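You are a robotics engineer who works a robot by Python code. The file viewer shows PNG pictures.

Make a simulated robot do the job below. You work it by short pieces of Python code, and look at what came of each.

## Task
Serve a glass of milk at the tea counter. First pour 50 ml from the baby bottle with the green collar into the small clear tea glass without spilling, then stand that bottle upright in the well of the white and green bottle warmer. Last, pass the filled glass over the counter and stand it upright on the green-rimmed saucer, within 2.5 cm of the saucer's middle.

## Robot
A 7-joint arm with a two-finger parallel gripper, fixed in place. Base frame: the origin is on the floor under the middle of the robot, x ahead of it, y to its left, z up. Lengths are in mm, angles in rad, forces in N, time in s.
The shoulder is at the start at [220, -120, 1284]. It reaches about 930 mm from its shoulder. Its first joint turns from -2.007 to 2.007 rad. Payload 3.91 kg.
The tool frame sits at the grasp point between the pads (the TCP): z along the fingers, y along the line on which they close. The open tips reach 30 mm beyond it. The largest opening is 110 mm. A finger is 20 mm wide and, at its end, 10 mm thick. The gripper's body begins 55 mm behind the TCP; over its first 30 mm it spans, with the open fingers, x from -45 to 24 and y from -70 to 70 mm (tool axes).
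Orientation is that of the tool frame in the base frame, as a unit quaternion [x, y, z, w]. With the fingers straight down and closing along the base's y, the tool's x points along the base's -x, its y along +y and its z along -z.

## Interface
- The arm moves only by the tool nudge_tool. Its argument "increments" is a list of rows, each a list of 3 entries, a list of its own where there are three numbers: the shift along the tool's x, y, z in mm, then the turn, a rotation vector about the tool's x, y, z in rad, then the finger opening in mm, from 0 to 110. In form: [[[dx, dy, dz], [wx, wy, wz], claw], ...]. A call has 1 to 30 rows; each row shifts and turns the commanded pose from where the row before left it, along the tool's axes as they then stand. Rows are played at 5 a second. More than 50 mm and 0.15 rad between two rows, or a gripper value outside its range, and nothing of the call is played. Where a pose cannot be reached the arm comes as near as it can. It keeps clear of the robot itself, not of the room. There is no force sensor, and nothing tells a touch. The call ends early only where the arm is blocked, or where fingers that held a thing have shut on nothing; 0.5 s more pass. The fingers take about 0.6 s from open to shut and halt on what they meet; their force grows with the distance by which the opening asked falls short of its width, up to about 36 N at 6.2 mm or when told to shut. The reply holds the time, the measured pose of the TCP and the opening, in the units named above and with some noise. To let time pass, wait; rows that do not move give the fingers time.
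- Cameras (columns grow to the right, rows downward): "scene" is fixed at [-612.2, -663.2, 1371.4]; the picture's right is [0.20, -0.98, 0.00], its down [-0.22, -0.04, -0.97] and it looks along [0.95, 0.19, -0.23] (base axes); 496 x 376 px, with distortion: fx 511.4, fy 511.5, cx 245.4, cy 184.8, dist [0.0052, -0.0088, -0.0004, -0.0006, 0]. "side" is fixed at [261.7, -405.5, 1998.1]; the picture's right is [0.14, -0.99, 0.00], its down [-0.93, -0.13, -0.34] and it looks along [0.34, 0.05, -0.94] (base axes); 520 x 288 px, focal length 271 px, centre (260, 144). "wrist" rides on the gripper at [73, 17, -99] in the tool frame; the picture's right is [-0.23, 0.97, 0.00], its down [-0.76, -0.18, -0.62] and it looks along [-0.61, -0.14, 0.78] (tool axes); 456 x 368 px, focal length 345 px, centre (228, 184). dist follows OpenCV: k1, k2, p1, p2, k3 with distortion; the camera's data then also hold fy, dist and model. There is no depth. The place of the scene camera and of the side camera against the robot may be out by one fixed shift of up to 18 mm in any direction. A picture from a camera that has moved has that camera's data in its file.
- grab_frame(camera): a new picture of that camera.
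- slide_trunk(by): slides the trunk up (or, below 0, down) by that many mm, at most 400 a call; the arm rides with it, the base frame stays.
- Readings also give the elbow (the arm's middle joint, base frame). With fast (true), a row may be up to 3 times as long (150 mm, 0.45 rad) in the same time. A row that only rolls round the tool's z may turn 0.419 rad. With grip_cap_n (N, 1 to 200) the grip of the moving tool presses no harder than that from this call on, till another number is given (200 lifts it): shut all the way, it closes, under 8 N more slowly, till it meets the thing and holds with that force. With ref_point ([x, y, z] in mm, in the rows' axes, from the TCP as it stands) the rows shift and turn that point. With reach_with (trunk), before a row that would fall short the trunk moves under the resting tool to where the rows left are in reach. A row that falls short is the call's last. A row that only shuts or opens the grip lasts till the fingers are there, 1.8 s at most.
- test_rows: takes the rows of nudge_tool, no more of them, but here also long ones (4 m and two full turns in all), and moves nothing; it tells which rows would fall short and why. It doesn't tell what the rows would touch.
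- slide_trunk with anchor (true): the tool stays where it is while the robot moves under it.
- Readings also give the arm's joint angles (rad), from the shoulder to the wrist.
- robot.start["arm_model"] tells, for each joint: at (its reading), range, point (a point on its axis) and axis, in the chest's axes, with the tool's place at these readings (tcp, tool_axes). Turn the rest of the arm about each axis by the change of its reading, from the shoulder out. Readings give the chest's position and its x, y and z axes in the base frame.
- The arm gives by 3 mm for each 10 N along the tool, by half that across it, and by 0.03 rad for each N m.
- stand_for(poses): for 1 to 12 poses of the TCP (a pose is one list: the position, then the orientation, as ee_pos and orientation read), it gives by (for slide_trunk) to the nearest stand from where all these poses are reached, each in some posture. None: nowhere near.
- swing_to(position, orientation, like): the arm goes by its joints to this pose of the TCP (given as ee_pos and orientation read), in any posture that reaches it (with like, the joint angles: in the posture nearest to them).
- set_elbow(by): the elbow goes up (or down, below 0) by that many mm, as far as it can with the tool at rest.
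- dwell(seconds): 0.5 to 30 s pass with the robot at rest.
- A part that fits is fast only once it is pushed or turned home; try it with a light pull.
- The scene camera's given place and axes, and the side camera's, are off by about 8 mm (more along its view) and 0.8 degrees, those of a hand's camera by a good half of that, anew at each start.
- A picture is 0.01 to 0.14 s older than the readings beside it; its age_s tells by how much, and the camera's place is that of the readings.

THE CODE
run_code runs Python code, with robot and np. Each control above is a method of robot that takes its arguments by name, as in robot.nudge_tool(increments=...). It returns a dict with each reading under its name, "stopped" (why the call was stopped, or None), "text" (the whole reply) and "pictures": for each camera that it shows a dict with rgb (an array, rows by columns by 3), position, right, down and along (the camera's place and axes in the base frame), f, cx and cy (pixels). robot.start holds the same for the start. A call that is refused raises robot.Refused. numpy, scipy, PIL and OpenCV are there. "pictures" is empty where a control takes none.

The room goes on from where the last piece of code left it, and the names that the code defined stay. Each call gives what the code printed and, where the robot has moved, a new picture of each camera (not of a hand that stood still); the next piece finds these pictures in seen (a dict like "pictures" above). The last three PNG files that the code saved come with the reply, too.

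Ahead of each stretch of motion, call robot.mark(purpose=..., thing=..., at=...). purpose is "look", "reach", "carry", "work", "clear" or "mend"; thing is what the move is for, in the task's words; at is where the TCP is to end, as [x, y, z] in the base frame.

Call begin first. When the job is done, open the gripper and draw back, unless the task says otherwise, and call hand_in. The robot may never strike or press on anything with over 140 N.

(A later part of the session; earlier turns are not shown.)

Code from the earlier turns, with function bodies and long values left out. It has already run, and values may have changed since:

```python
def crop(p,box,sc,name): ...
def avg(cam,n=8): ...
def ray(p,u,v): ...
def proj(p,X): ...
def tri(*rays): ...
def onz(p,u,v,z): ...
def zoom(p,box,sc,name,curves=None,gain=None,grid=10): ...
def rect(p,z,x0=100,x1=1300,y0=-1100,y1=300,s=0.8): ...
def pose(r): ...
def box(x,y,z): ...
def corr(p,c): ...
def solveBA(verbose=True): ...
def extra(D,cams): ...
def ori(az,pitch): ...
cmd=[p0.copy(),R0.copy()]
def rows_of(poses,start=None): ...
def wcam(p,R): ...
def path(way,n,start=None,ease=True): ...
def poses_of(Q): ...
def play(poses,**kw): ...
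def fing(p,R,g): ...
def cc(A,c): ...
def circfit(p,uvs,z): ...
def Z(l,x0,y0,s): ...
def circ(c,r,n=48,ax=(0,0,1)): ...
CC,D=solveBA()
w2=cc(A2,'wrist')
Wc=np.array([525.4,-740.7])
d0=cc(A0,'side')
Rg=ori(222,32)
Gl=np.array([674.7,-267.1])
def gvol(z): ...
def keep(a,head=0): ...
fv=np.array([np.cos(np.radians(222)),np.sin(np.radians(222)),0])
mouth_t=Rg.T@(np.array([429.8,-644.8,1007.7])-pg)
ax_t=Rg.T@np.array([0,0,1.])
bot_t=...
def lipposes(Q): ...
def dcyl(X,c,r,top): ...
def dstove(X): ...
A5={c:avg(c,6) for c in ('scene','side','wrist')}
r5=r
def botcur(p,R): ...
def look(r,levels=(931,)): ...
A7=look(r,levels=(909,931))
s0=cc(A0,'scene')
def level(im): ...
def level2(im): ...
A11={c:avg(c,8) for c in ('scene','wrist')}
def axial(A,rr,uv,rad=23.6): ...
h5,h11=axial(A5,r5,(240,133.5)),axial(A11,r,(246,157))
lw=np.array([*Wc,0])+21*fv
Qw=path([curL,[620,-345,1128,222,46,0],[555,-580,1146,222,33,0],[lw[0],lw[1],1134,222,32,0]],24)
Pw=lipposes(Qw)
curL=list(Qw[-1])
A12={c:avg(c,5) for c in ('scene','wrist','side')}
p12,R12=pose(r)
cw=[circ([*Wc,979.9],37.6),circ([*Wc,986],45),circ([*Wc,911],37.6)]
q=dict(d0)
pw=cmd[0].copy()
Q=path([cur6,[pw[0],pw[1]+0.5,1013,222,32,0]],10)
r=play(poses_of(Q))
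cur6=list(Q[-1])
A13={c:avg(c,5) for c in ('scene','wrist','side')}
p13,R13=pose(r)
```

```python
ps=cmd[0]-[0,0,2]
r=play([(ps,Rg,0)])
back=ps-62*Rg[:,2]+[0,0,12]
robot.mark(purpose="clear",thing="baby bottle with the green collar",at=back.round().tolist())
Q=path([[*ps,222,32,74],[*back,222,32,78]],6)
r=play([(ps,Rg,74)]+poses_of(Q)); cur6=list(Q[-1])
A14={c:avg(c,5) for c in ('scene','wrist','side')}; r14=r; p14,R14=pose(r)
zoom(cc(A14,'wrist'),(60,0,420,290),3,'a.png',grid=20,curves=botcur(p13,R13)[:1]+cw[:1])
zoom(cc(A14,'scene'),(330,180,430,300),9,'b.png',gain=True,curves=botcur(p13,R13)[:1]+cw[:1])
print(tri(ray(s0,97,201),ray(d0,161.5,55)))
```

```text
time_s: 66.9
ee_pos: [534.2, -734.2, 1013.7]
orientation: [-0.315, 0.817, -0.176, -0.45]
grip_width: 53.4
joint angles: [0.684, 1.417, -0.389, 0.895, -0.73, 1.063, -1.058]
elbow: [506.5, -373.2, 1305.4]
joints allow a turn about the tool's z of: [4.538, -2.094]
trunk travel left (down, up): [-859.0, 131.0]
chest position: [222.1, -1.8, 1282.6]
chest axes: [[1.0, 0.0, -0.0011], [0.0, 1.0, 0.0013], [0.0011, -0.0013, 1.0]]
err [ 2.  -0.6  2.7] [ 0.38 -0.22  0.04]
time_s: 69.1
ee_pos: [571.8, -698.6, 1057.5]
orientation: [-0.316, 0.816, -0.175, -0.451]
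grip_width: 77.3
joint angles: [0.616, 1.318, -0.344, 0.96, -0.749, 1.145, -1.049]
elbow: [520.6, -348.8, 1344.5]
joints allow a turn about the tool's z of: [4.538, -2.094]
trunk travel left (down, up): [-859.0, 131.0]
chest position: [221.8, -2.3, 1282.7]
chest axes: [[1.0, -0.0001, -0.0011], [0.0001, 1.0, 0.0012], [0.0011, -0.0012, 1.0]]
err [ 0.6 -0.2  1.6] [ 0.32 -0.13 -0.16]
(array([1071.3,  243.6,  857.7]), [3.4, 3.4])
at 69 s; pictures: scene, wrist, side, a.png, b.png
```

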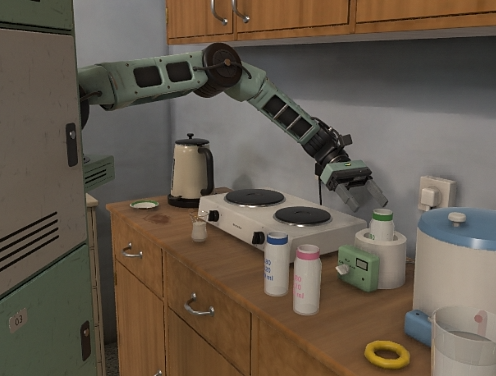

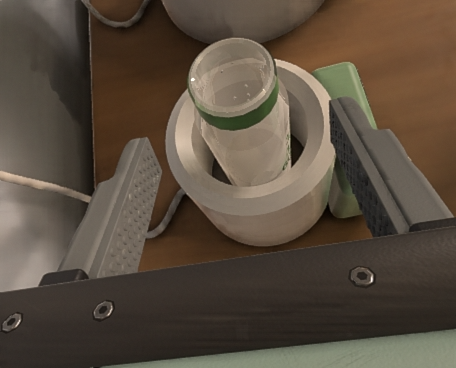

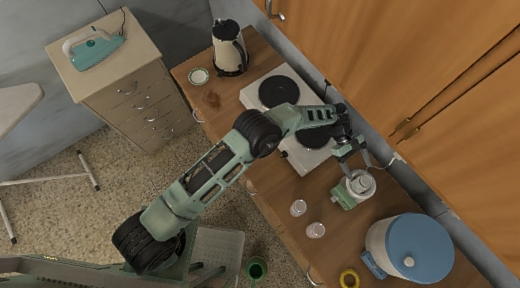

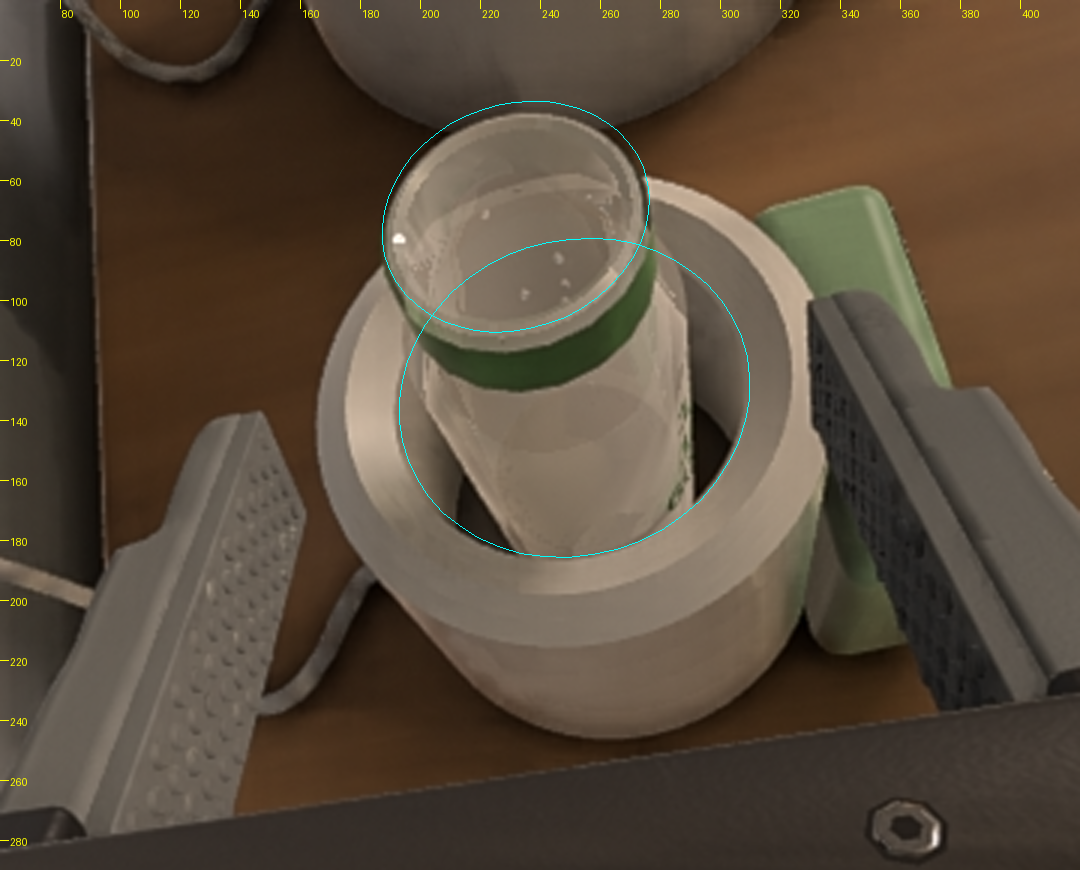

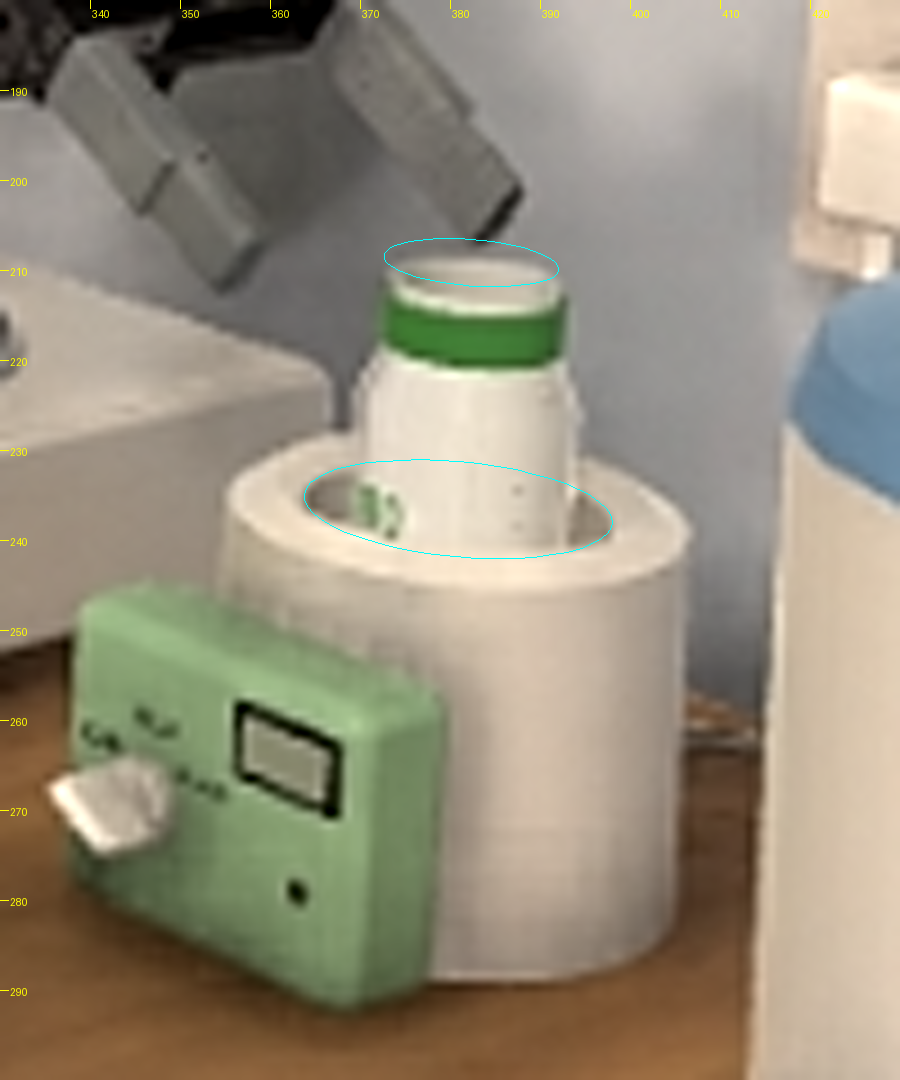

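```python
def grid3(x,y,z,n=6): return np.array(np.meshgrid(np.linspace(*x,n),np.linspace(*y,n),np.linspace(*z,n))).reshape(3,-1).T
def handpts(g): return np.vstack([grid3((-10,10),(s*g/2,s*(g/2+15)),(-55,30)) for s in(-1,1)]+[grid3((-26,26),(-64,64),(-100,-55),10),grid3((-45,0),(-20,20),(-100,-55)),grid3((-45,45),(-45,45),(-250,-100)),grid3((50,95),(0,40),(-125,-85))])
AZ,PT=308,22
Rq=ori(AZ,PT); fq=np.array([np.cos(np.radians(AZ)),np.sin(np.radians(AZ)),0])
pq=np.array([*Gl,926.0])-6*Rq[:,2]
pre=pq-48*fq+[0,0,58]
Q=path([cur6,[600,-520,1075,245,30,76],[625,-290,1045,295,24,72],[*pre,AZ,PT,72]],20); Pq=poses_of(Q)
for q,(p,R,g),row in zip(Q,Pq,rows_of(Pq)):
    X=handpts(g)@R.T+p
    print(q.round(),round(dcyl(X,Gl,26,958)),round(dcyl(X,D['blue_top'][:2],27,1008)),round(dcyl(X,Wc,27,1040)),round(dstove(X)),round(np.linalg.norm(row[0])),round(np.linalg.norm(row[1]),3))
Sa=D['saucer']
print(robot.test_rows(increments=rows_of(Pq+[(pq,Rq,70),(pq+[0,0,60],Rq,40),([Sa[0],Sa[1],990],ori(335,PT),40),([Sa[0],Sa[1],932],ori(335,PT),40),([Sa[0]-100,Sa[1]+45,1000],ori(335,PT),70)]))['text'])
```

```text
[ 573. -688. 1058.  223.   32.   78.] 282 158 27 87 10 0.018
[ 576. -673. 1060.  225.   32.   78.] 270 149 34 89 16 0.028
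[ 579. -653. 1064.  227.   32.   78.] 253 139 49 92 21 0.039
[ 584. -628. 1067.  230.   31.   77.] 236 129 69 91 25 0.05
[ 588. -601. 1070.  233.   31.   77.] 217 121 95 86 28 0.061
[ 593. -570. 1073.  237.   31.   77.] 199 117 125 87 31 0.072
[ 597. -539. 1075.  242.   30.   76.] 182 116 157 89 32 0.082
[ 602. -506. 1075.  247.   30.   76.] 167 121 191 89 33 0.093
[ 605. -473. 1074.  254.   29.   75.] 149 129 226 88 34 0.11
[ 609. -439. 1072.  261.   28.   74.] 129 141 254 86 34 0.124
[ 612. -407. 1068.  268.   27.   74.] 111 157 280 83 33 0.131
[ 614. -375. 1064.  276.   27.   73.] 96 174 305 79 32 0.131
[ 617. -346. 1058.  283.   26.   73.] 88 193 330 75 30 0.123
[ 621. -318. 1052.  289.   25.   72.] 79 213 353 74 28 0.111
[ 624. -294. 1046.  294.   24.   72.] 67 232 375 78 25 0.094
[ 628. -273. 1037.  298.   24.   72.] 57 249 395 81 23 0.076
[ 633. -256. 1021.  302.   23.   72.] 42 264 412 82 24 0.062
[ 637. -242. 1006.  305.   23.   72.] 27 278 425 84 21 0.049
[ 640. -231.  994.  307.   22.   72.] 20 288 436 86 16 0.036
[ 642. -225.  986.  308.   22.   72.] 22 295 442 88 10 0.022
every row is in reach
at 69 s; pictures: scene, wrist, side
```

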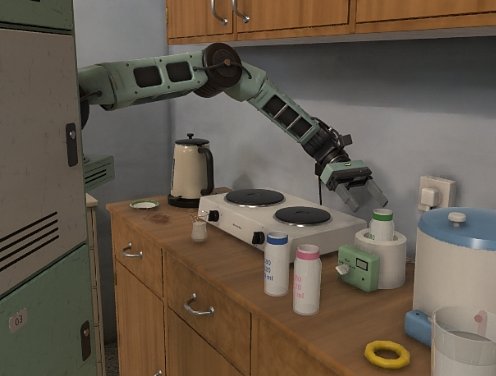

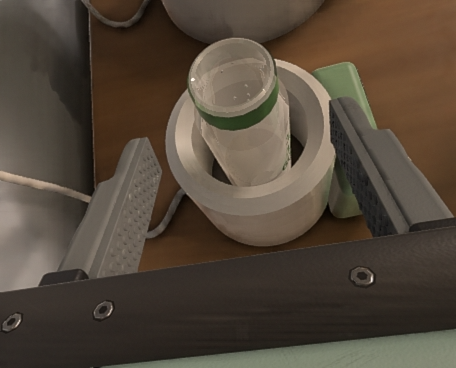

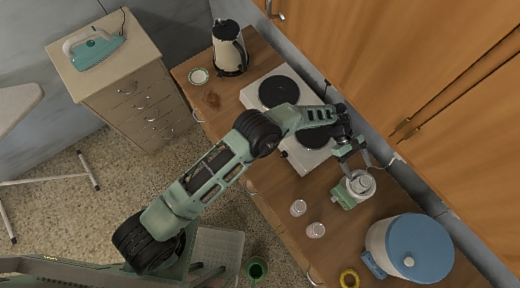

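```python
pre=pq-56*fq+[0,0,62]
Q=path([cur6,[598,-520,1075,246,30,76],[620,-285,1045,297,24,72],[*pre,AZ,PT,72]],21); Pq=poses_of(Q)
robot.mark(purpose="reach",thing="small clear tea glass",at=pq.round().tolist())
r=play(Pq); cur6=list(Q[-1])
A15={c:avg(c,5) for c in ('scene','wrist','side')}; r15=r; p15,R15=pose(r)
go=np.array([(878,19.8),(895,22.8),(910,20.8),(926,18.7),(940,20),(957.5,25.8)])
cg=[circ([*Gl,z],r_) for z,r_ in go]
zoom(cc(A15,'wrist'),(130,30,350,260),5,'a.png',grid=20,curves=cg)
zoom(cc(A15,'wrist'),(130,30,350,260),5,'b.png',grid=20)
```

```text
time_s: 74.6
ee_pos: [639.2, -218.5, 991.3]
orientation: [0.745, -0.363, 0.503, 0.243]
grip_width: 71.5
joint angles: [-0.571, 1.225, -0.382, 2.279, -2.105, 0.977, 0.506]
elbow: [541.9, 66.8, 1380.0]
joints allow a turn about the tool's z of: [3.316, -4.712]
trunk travel left (down, up): [-859.0, 131.0]
chest position: [222.0, -0.3, 1282.0]
chest axes: [[1.0, 0.0, -0.001], [0.0, 1.0, 0.0003], [0.001, -0.0003, 1.0]]
err [2.4 0.1 1.1] [ 0.22 -0.03  0.1 ]
at 75 s; pictures: scene, wrist, side, a.png, b.png
```

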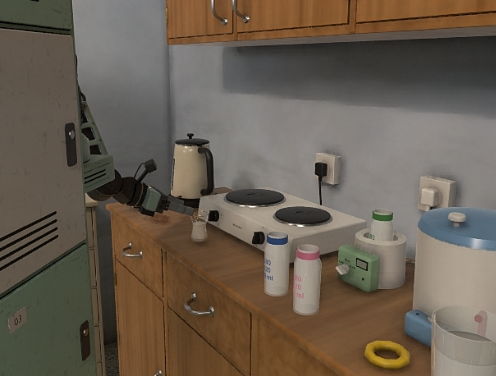

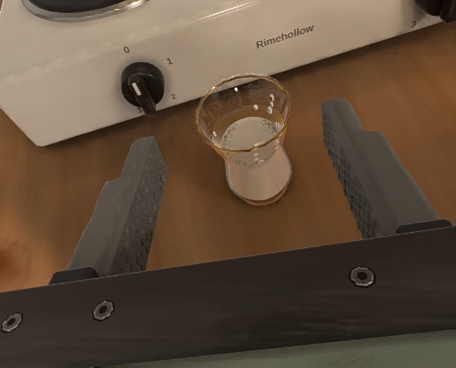

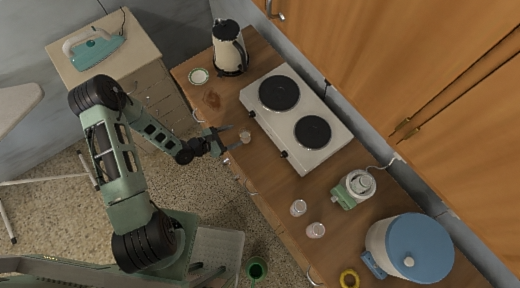

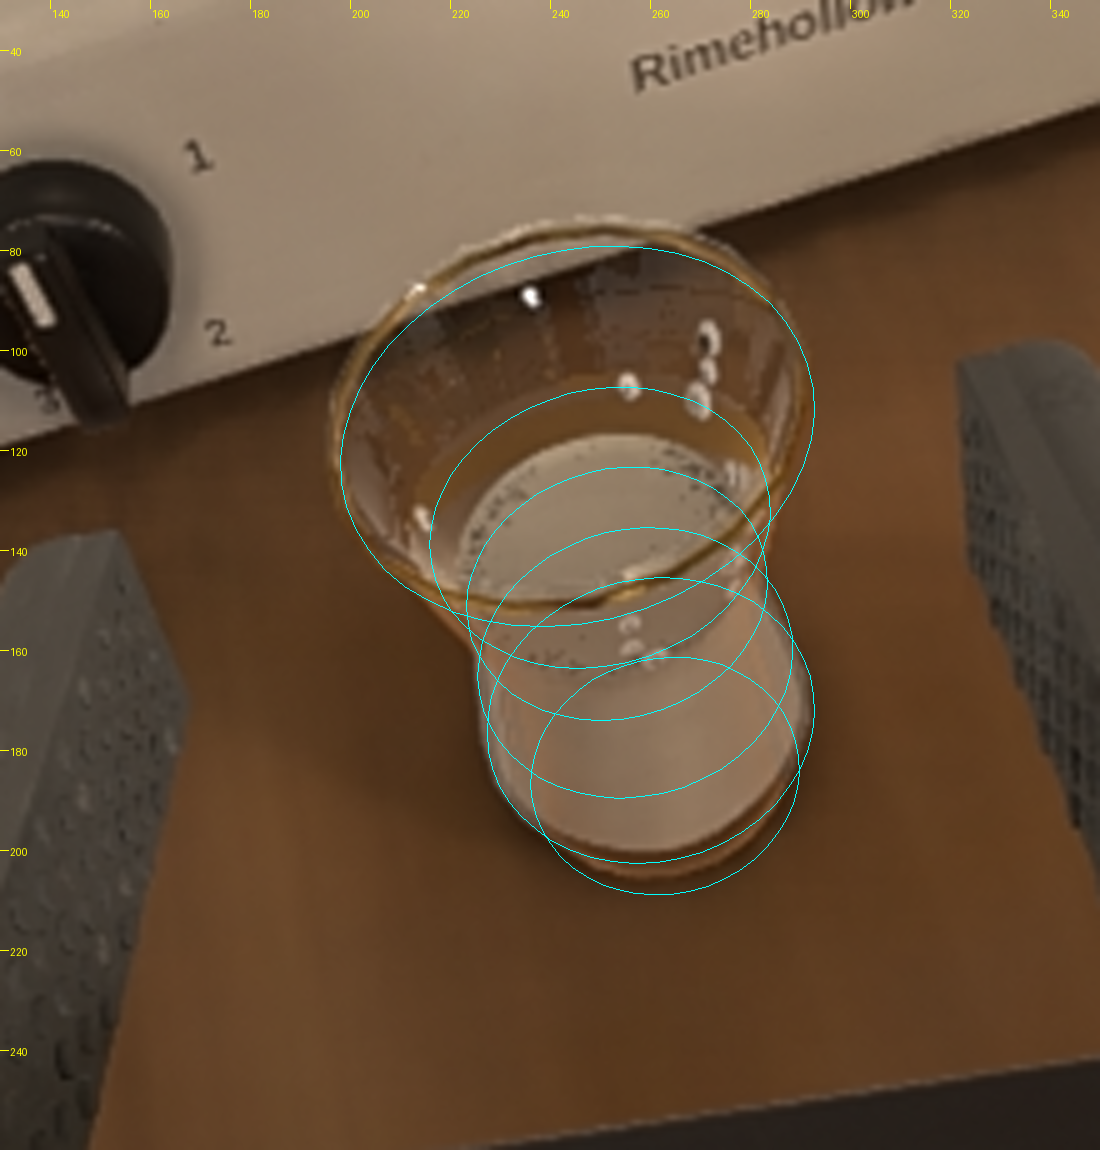

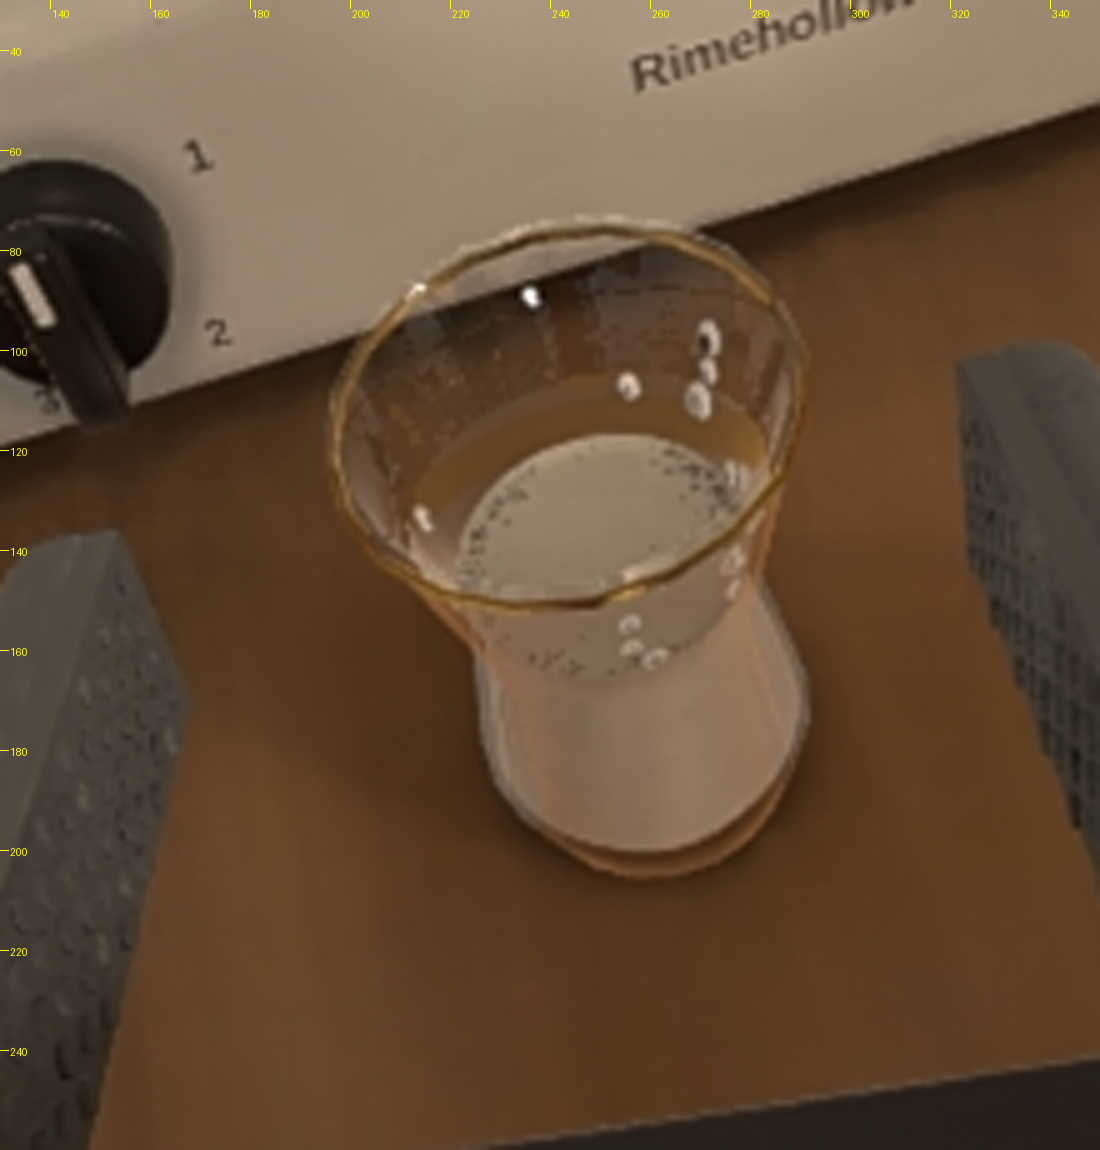

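```python
w15=cc(A15,'wrist')
rim2=Z([(600,229),(520,240),(420,295),(350,380),(335,450),(365,540),(470,597),(560,606),(680,565),(770,485),(802,390),(770,300),(690,243)],130,30,5)
for z in (957,958.5,960): print(circfit(w15,rim2,z))
c,_,_=circfit(w15,rim2,958.5)
Gl2=(c[:2]+Gl)/2
pq=np.array([*Gl2,925.0])-6*Rq[:,2]-[1.5,0,0]
Q=path([cur6,[*(pq-26*fq+[0,0,19]),AZ,PT,68],[*pq,AZ,PT,62]],7); Pq=poses_of(Q)
r=play(Pq+[(pq,Rq,0)],grip_cap_n=12); cur6=[*pq,AZ,PT,0]
A16={c:avg(c,5) for c in ('scene','wrist','side')}; r16=r; p16,R16=pose(r)
zoom(cc(A16,'wrist'),(110,0,370,280),4,'a.png',grid=20,curves=cg[-1:])
zoom(cc(A16,'scene'),(120,180,230,260),11,'b.png',gain=True,curves=[cg[0],cg[-1],circ(Sa,48)])
zoom(cc(A7,'wrist'),(270,200,350,260),12,'c.png',curves=[circ(Sa,48)])
```

```text
(array([ 677.3, -269.2,  957. ]), np.float64(25.86), np.float64(0.21))
(array([ 676.4, -268.3,  958.5]), np.float64(25.59), np.float64(0.21))
(array([ 675.5, -267.3,  960. ]), np.float64(25.33), np.float64(0.2))
time_s: 78.3
ee_pos: [671.8, -265.4, 929.4]
orientation: [0.745, -0.364, 0.503, 0.244]
grip_width: 39.1
joint angles: [-0.449, 1.4, -0.407, 2.075, -2.18, 0.96, 0.522]
elbow: [570.9, 31.6, 1311.3]
joints allow a turn about the tool's z of: [3.491, -4.712]
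trunk travel left (down, up): [-859.0, 131.0]
chest position: [222.0, -0.5, 1282.0]
chest axes: [[1.0, 0.0, -0.001], [0.0, 1.0, 0.0004], [0.001, -0.0004, 1.0]]
err [ 1.2 -2.1  2.2] [ 0.08 -0.02  0.13]
at 78 s; pictures: scene, wrist, side, a.png, b.png, c.png
```

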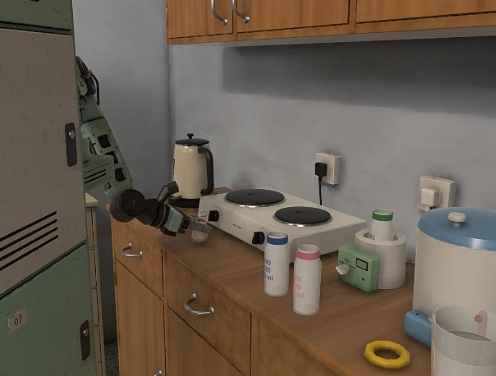

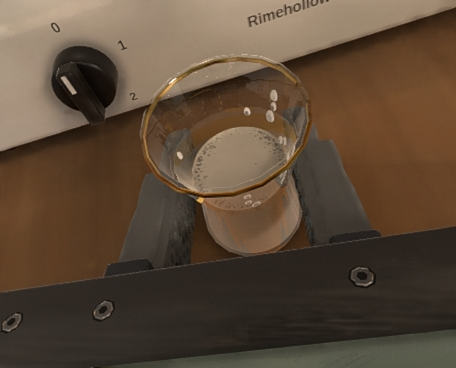

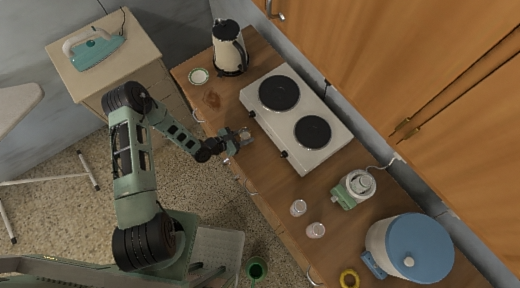

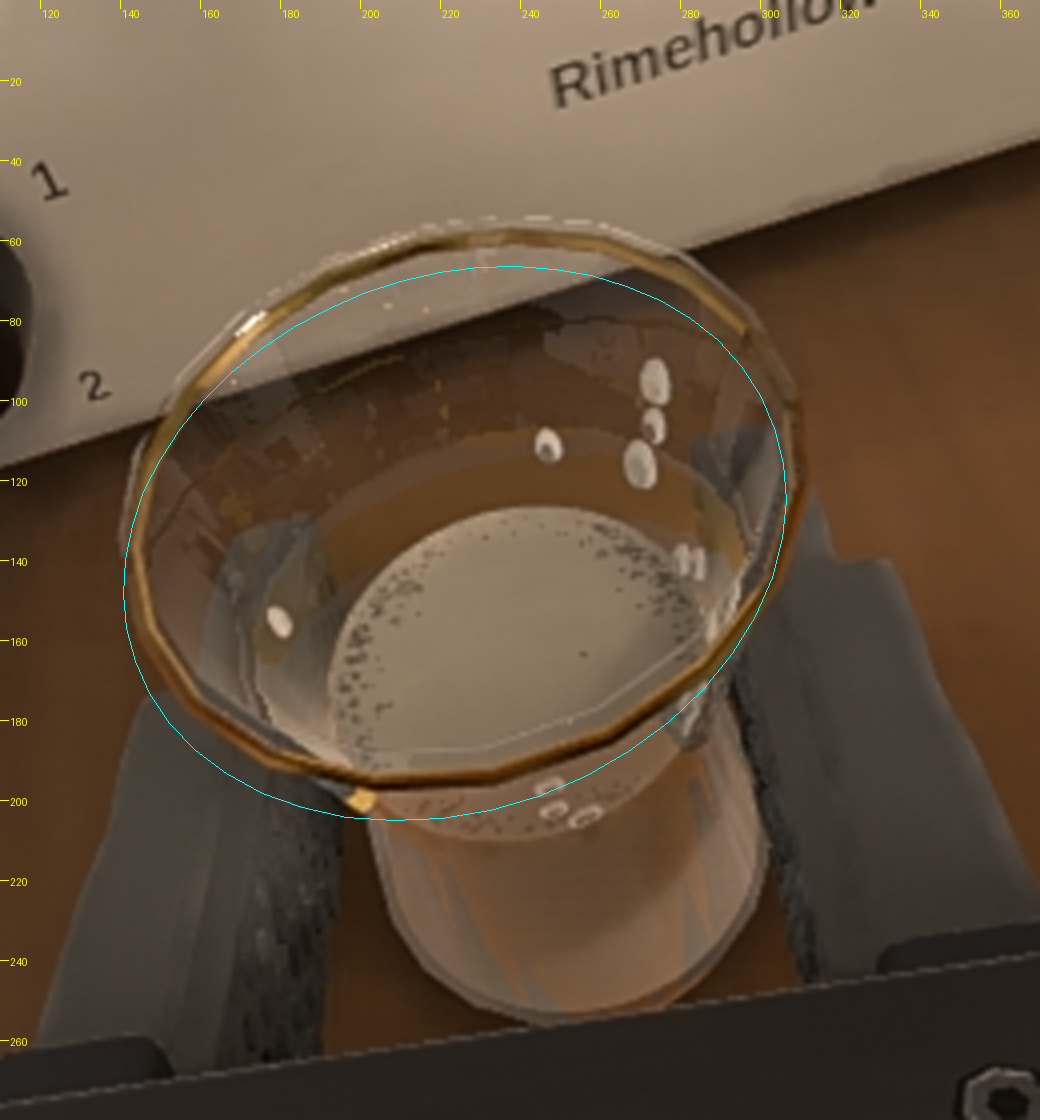

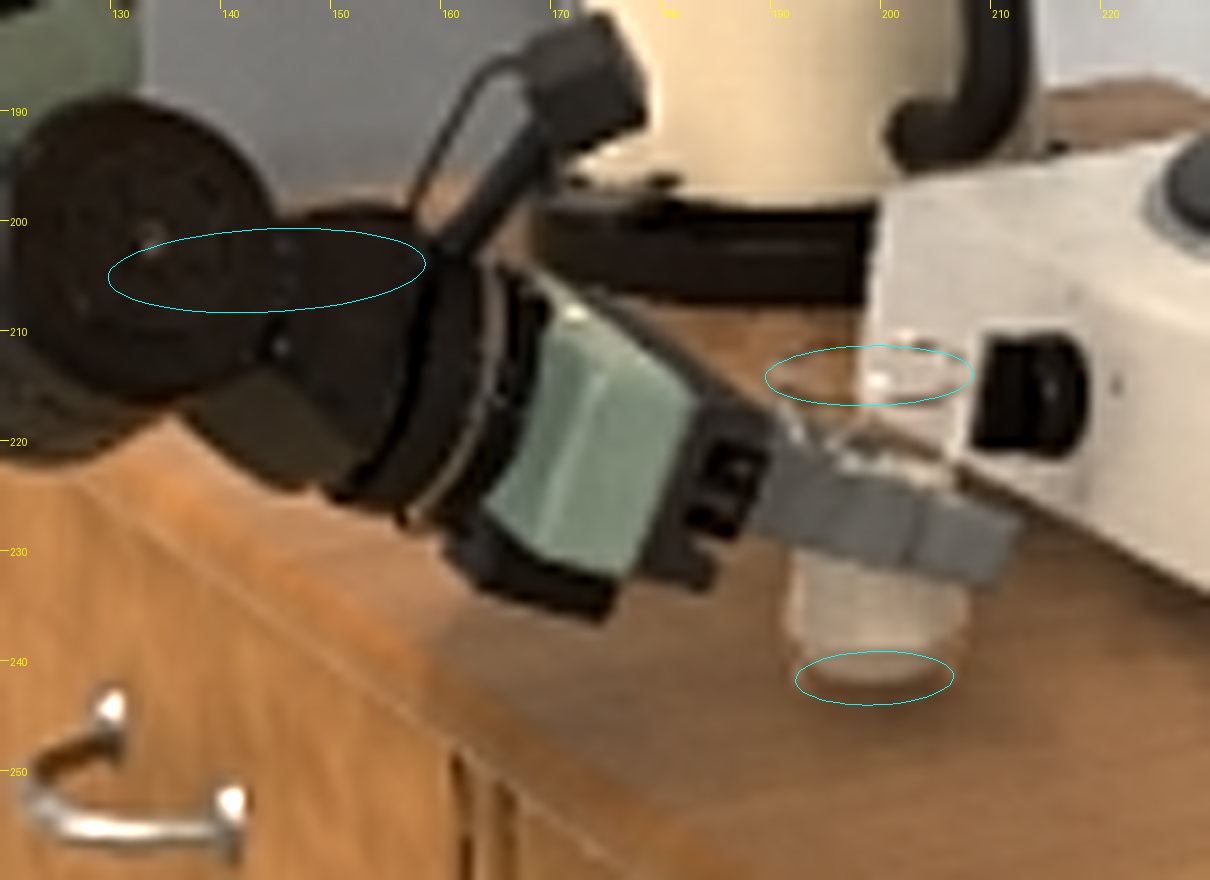

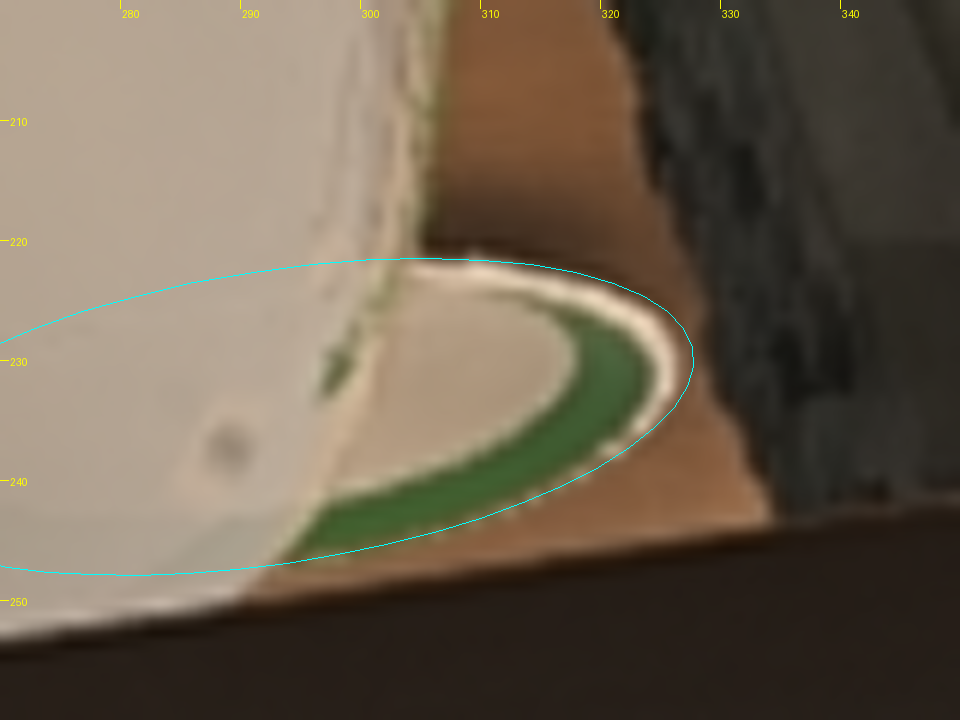

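```python
gb_t=R16.T@(np.array([676.0,-269.0,877.5])-p16); print(gb_t)
AZ2=335; Rs=ori(AZ2,PT)
pS=np.array([Sa[0],Sa[1],882.5])-Rs@gb_t-[1,0,2.0]
robot.mark(purpose="carry",thing="filled tea glass, to the green-rimmed saucer",at=pS.round().tolist())
Q=path([cur6,[*(pq+[2,10,32]),AZ,PT,0],[*(pq+[50,75,55]),AZ+5,PT,0],[*(pS+[-50,-38,50]),AZ2-4,PT,0],[*(pS+[0,0,22]),AZ2,PT,0]],26); Pq=poses_of(Q)
r=play(Pq); cur6=list(Q[-1])
A17={c:avg(c,6) for c in ('scene','wrist','side')}; r17=r; p17,R17=pose(r)
gb=p17+R17@gb_t; print(gb)
cv=[circ(Sa,47),circ(gb,19.8),circ(gb+[0,0,81],25.6)]
zoom(cc(A17,'wrist'),(110,0,390,280),4,'a.png',grid=20,curves=cv)
zoom(cc(A17,'scene'),(110,160,180,220),16,'b.png',gain=True,curves=cv)
zoom(cc(A17,'side'),(170,50,230,100),16,'c.png',gain=True,curves=cv)
```

```text
[-46.08269154  -0.95500497  24.48843616]
time_s: 84.0
ee_pos: [949.0, 11.4, 956.0]
orientation: [0.81, -0.178, 0.546, 0.12]
grip_width: 39.1
joint angles: [-0.588, 1.471, -0.407, 1.162, -1.803, 0.614, -0.389]
elbow: [548.6, 81.8, 1286.1]
joints allow a turn about the tool's z of: [4.014, -2.618]
trunk travel left (down, up): [-859.0, 131.0]
chest position: [222.3, -0.1, 1282.0]
chest axes: [[1.0, 0.0, -0.0013], [0.0, 1.0, 0.0001], [0.0013, -0.0001, 1.0]]
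err [ 1.3 -0.6  1.6] [ 0.2  -0.03 -0.08]
[954.31292776   9.99690428 904.09610688]
at 84 s; pictures: scene, wrist, side, a.png, b.png, c.png
```

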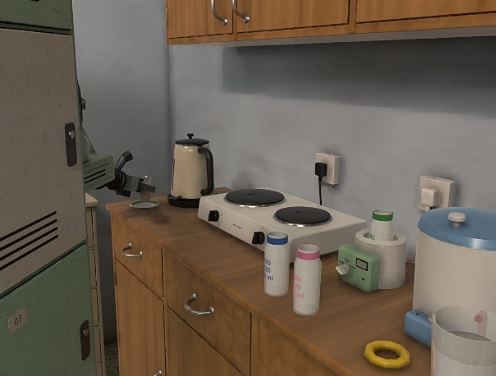

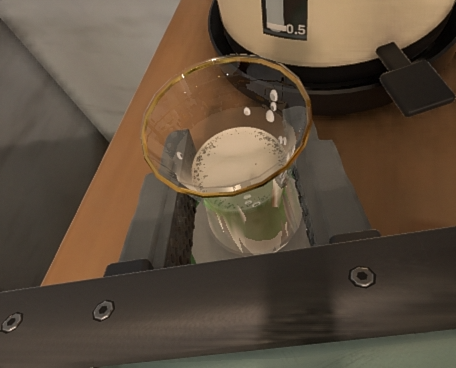

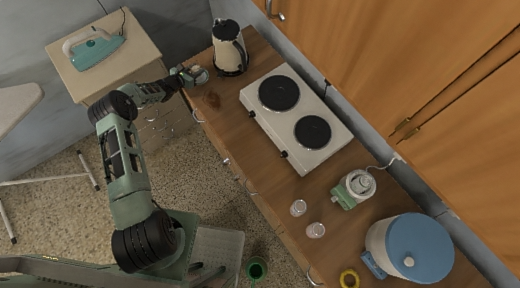

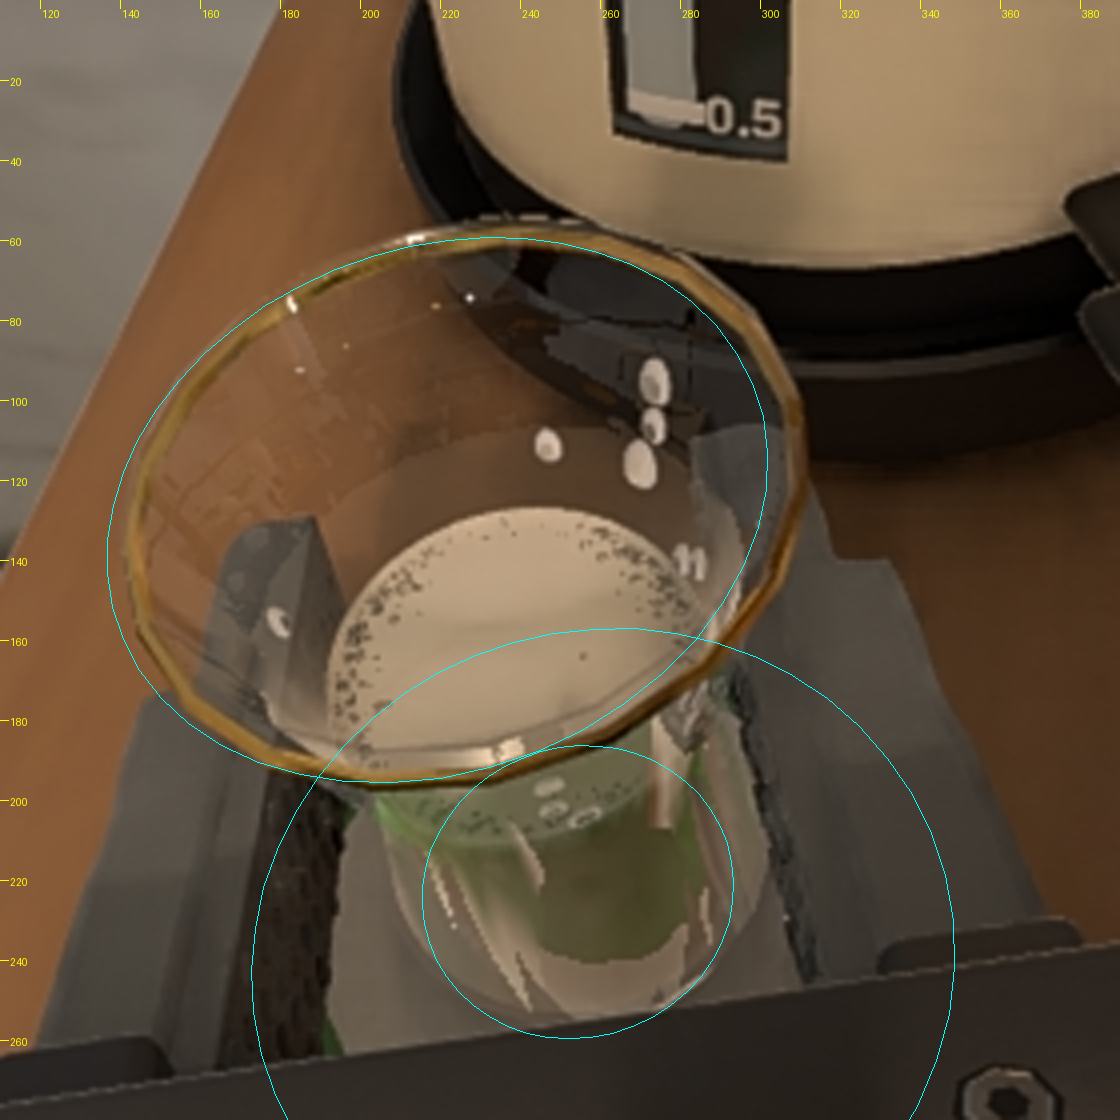

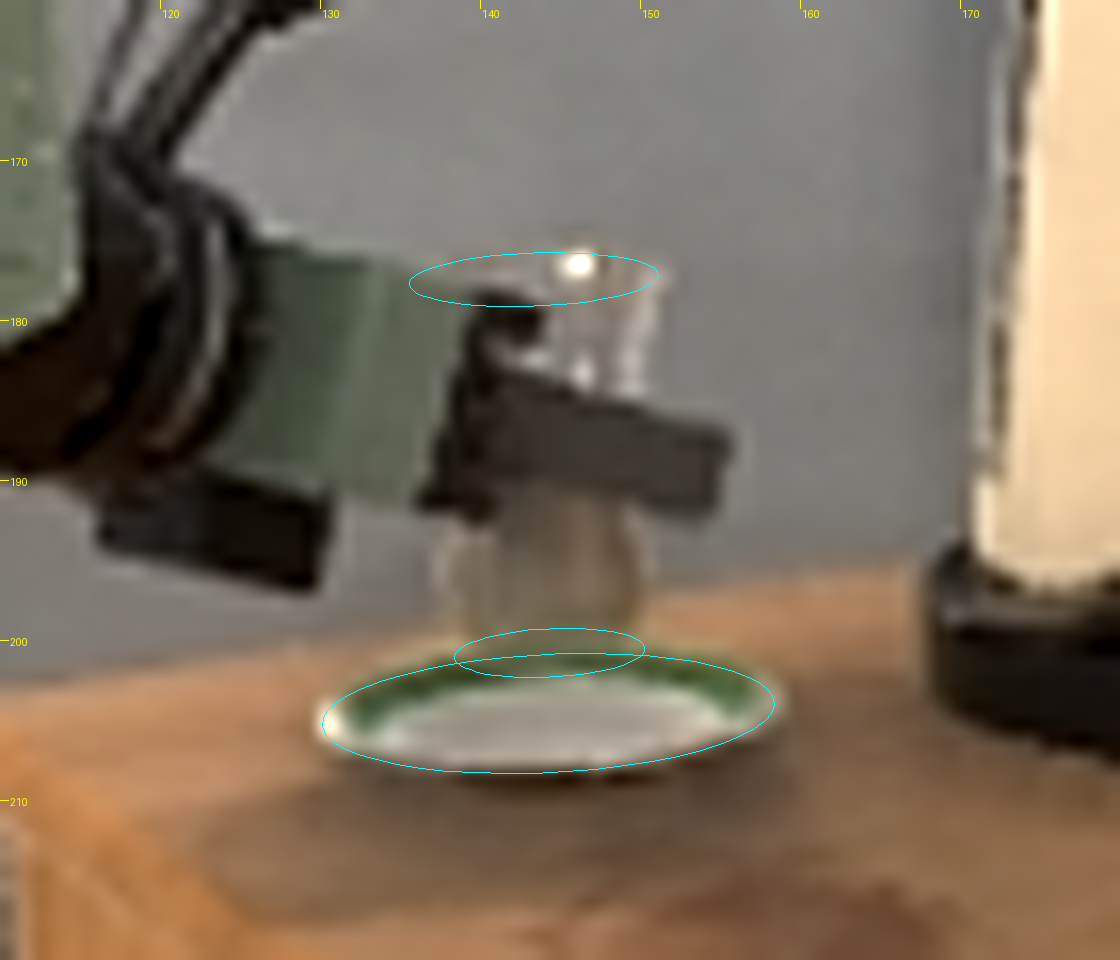

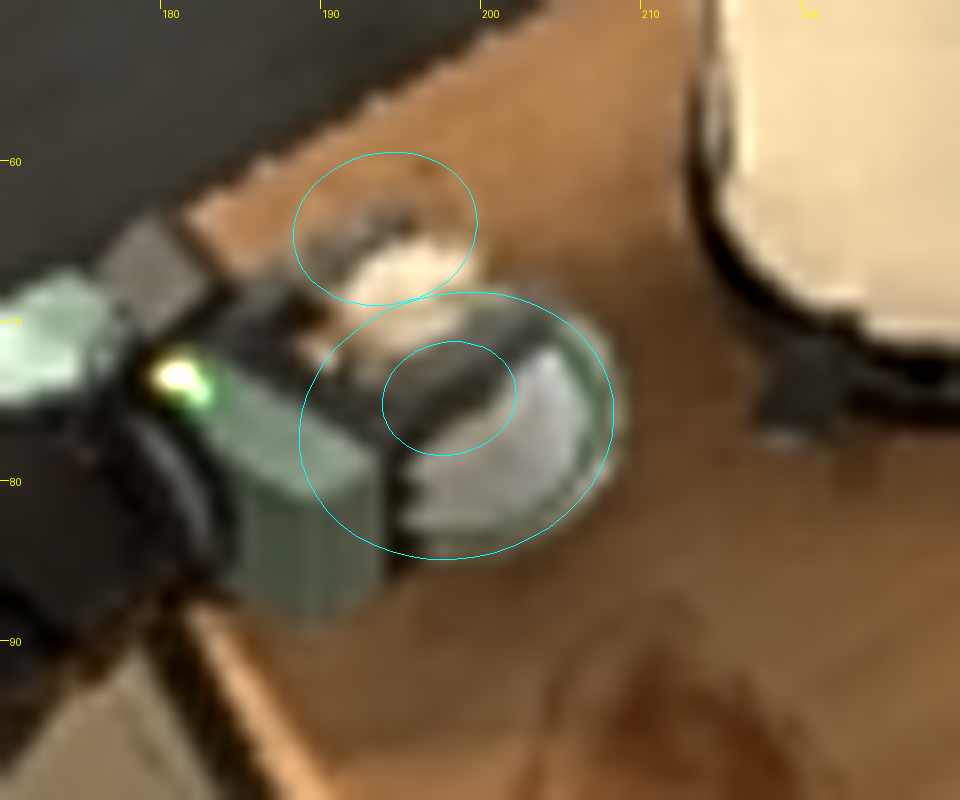

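```python
Q=path([cur6,[*(pS-[0,0,1.5]),AZ2,PT,0]],6); Pq=poses_of(Q)
r=play(Pq); cur6=list(Q[-1])
A18={c:avg(c,6) for c in ('scene','wrist')}; r18=r; p18,R18=pose(r)
gb=p18+R18@gb_t; print(gb)
cv=[circ(Sa,47),circ(gb,19.8),circ(gb+[0,0,81],25.6)]
zoom(cc(A18,'wrist'),(110,0,390,280),4,'a.png',grid=20)
zoom(cc(A18,'scene'),(110,160,180,220),16,'b.png',gain=True,curves=cv)
```

```text
time_s: 85.5
ee_pos: [949.5, 11.2, 931.9]
orientation: [0.809, -0.177, 0.547, 0.12]
grip_width: 39.1
joint angles: [-0.578, 1.527, -0.401, 1.103, -1.789, 0.623, -0.394]
elbow: [550.7, 76.1, 1266.1]
joints allow a turn about the tool's z of: [4.014, -2.618]
trunk travel left (down, up): [-859.0, 131.0]
chest position: [222.3, -0.1, 1282.0]
chest axes: [[1.0, 0.0, -0.0012], [0.0, 1.0, 0.0001], [0.0012, -0.0001, 1.0]]
err [ 1.8 -0.8  1. ] [ 0.26  0.14 -0.14]
[954.94340332   9.71738125 880.01183948]
at 85 s; pictures: scene, wrist, side, a.png, b.png
```

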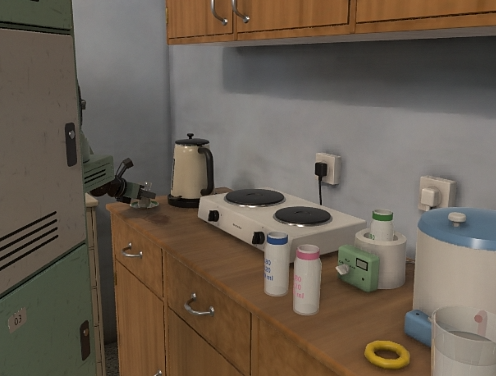

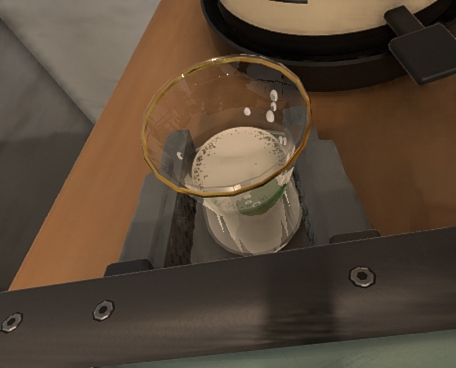

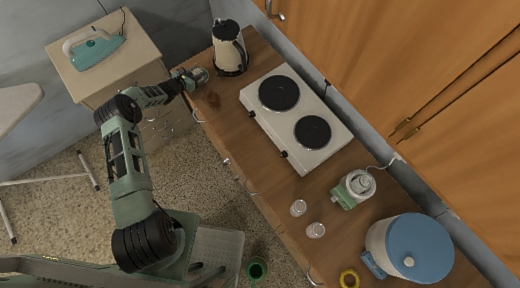

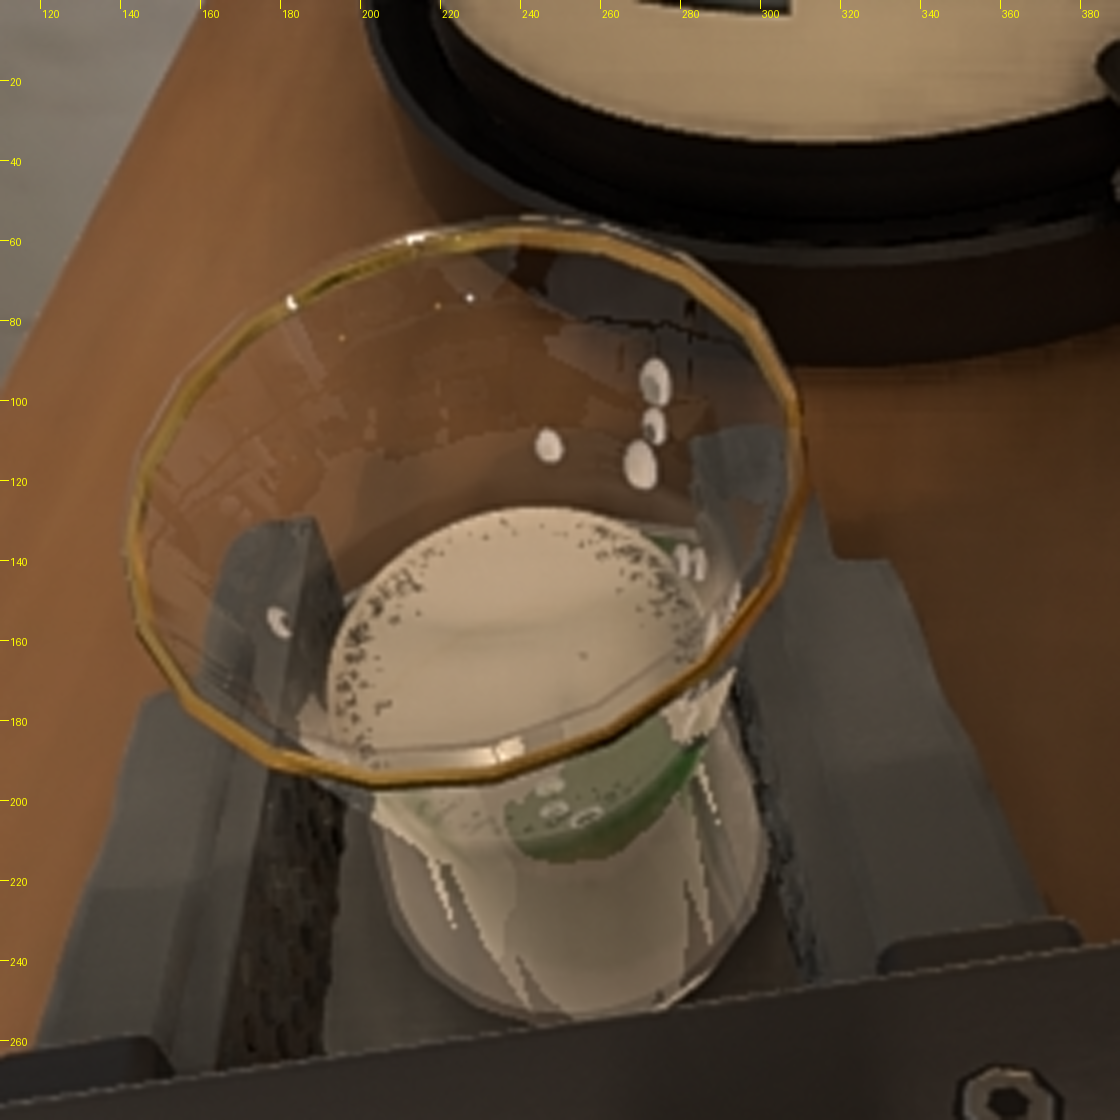

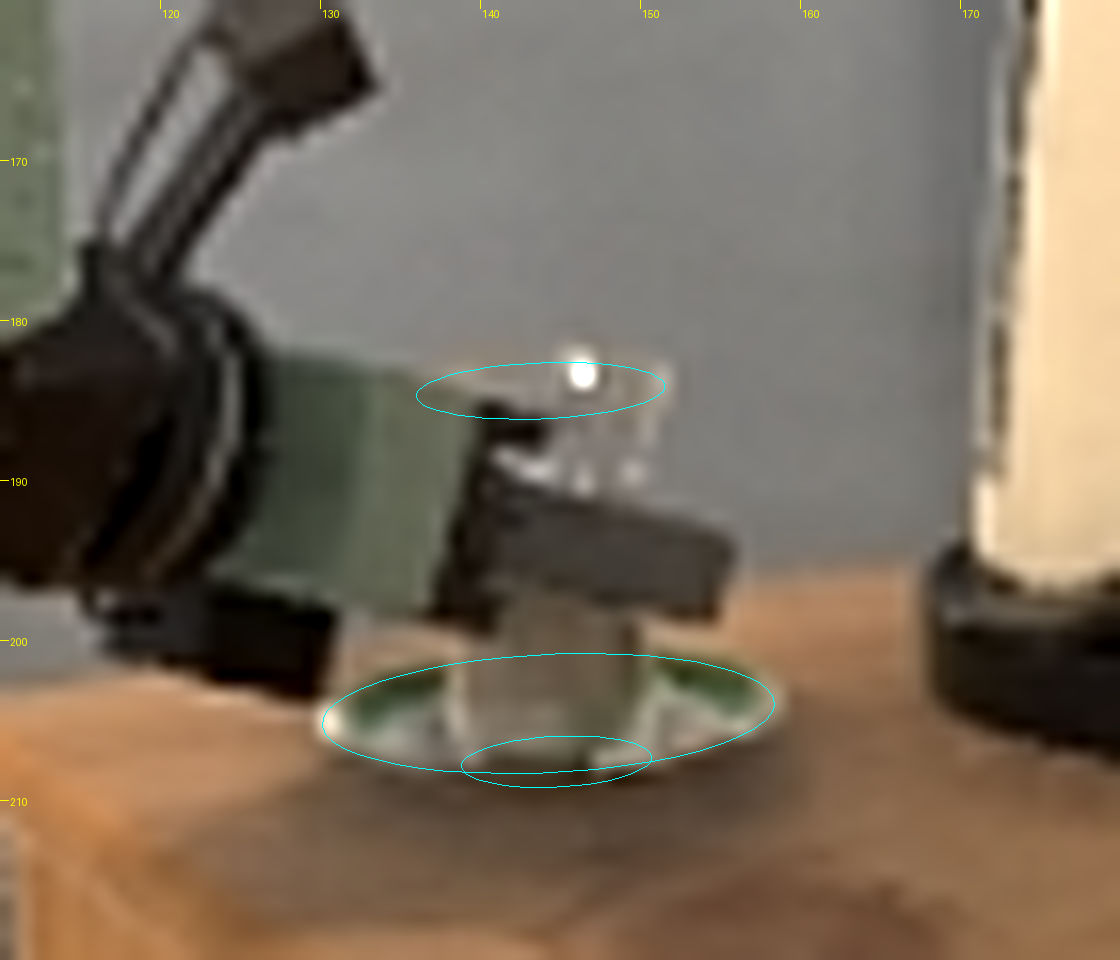

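```python
pe=cmd[0].copy(); fs=np.array([np.cos(np.radians(AZ2)),np.sin(np.radians(AZ2)),0])
end=pe-125*fs+[0,0,105]
robot.mark(purpose="clear",thing="filled tea glass",at=end.round().tolist())
Q=path([[*pe,AZ2,PT,70],[*(pe-55*fs+[0,0,24]),AZ2,PT,80],[*end,AZ2,PT,90]],9)
r=play([(pe,Rs,70)]+poses_of(Q)); cur6=list(Q[-1])
A19={c:avg(c,8) for c in ('scene','wrist','side')}
zoom(cc(A19,'wrist'),(120,0,380,200),4,'a.png',grid=20,curves=[circ(Sa,47),circ([Sa[0],Sa[1],962],25.6)])
zoom(cc(A19,'scene'),(100,125,440,330),4,'b.png',grid=20)
zoom(cc(A19,'side'),(160,10,470,288),4,'c.png',grid=20)
```

```text
time_s: 88.3
ee_pos: [834.3, 65.3, 1036.7]
orientation: [0.809, -0.178, 0.546, 0.121]
grip_width: 88.1
joint angles: [-0.826, 1.169, -0.393, 1.665, -1.854, 0.73, -0.218]
elbow: [479.2, 138.3, 1403.9]
joints allow a turn about the tool's z of: [4.189, -2.793]
trunk travel left (down, up): [-859.0, 131.0]
chest position: [221.7, -0.6, 1282.2]
chest axes: [[1.0, 0.0, -0.001], [0.0, 1.0, 0.0], [0.001, 0.0, 1.0]]
err [-0.1  0.5  0.8] [ 0.09  0.05 -0.12]
at 88 s; pictures: scene, wrist, side, a.png, b.png, c.png
```

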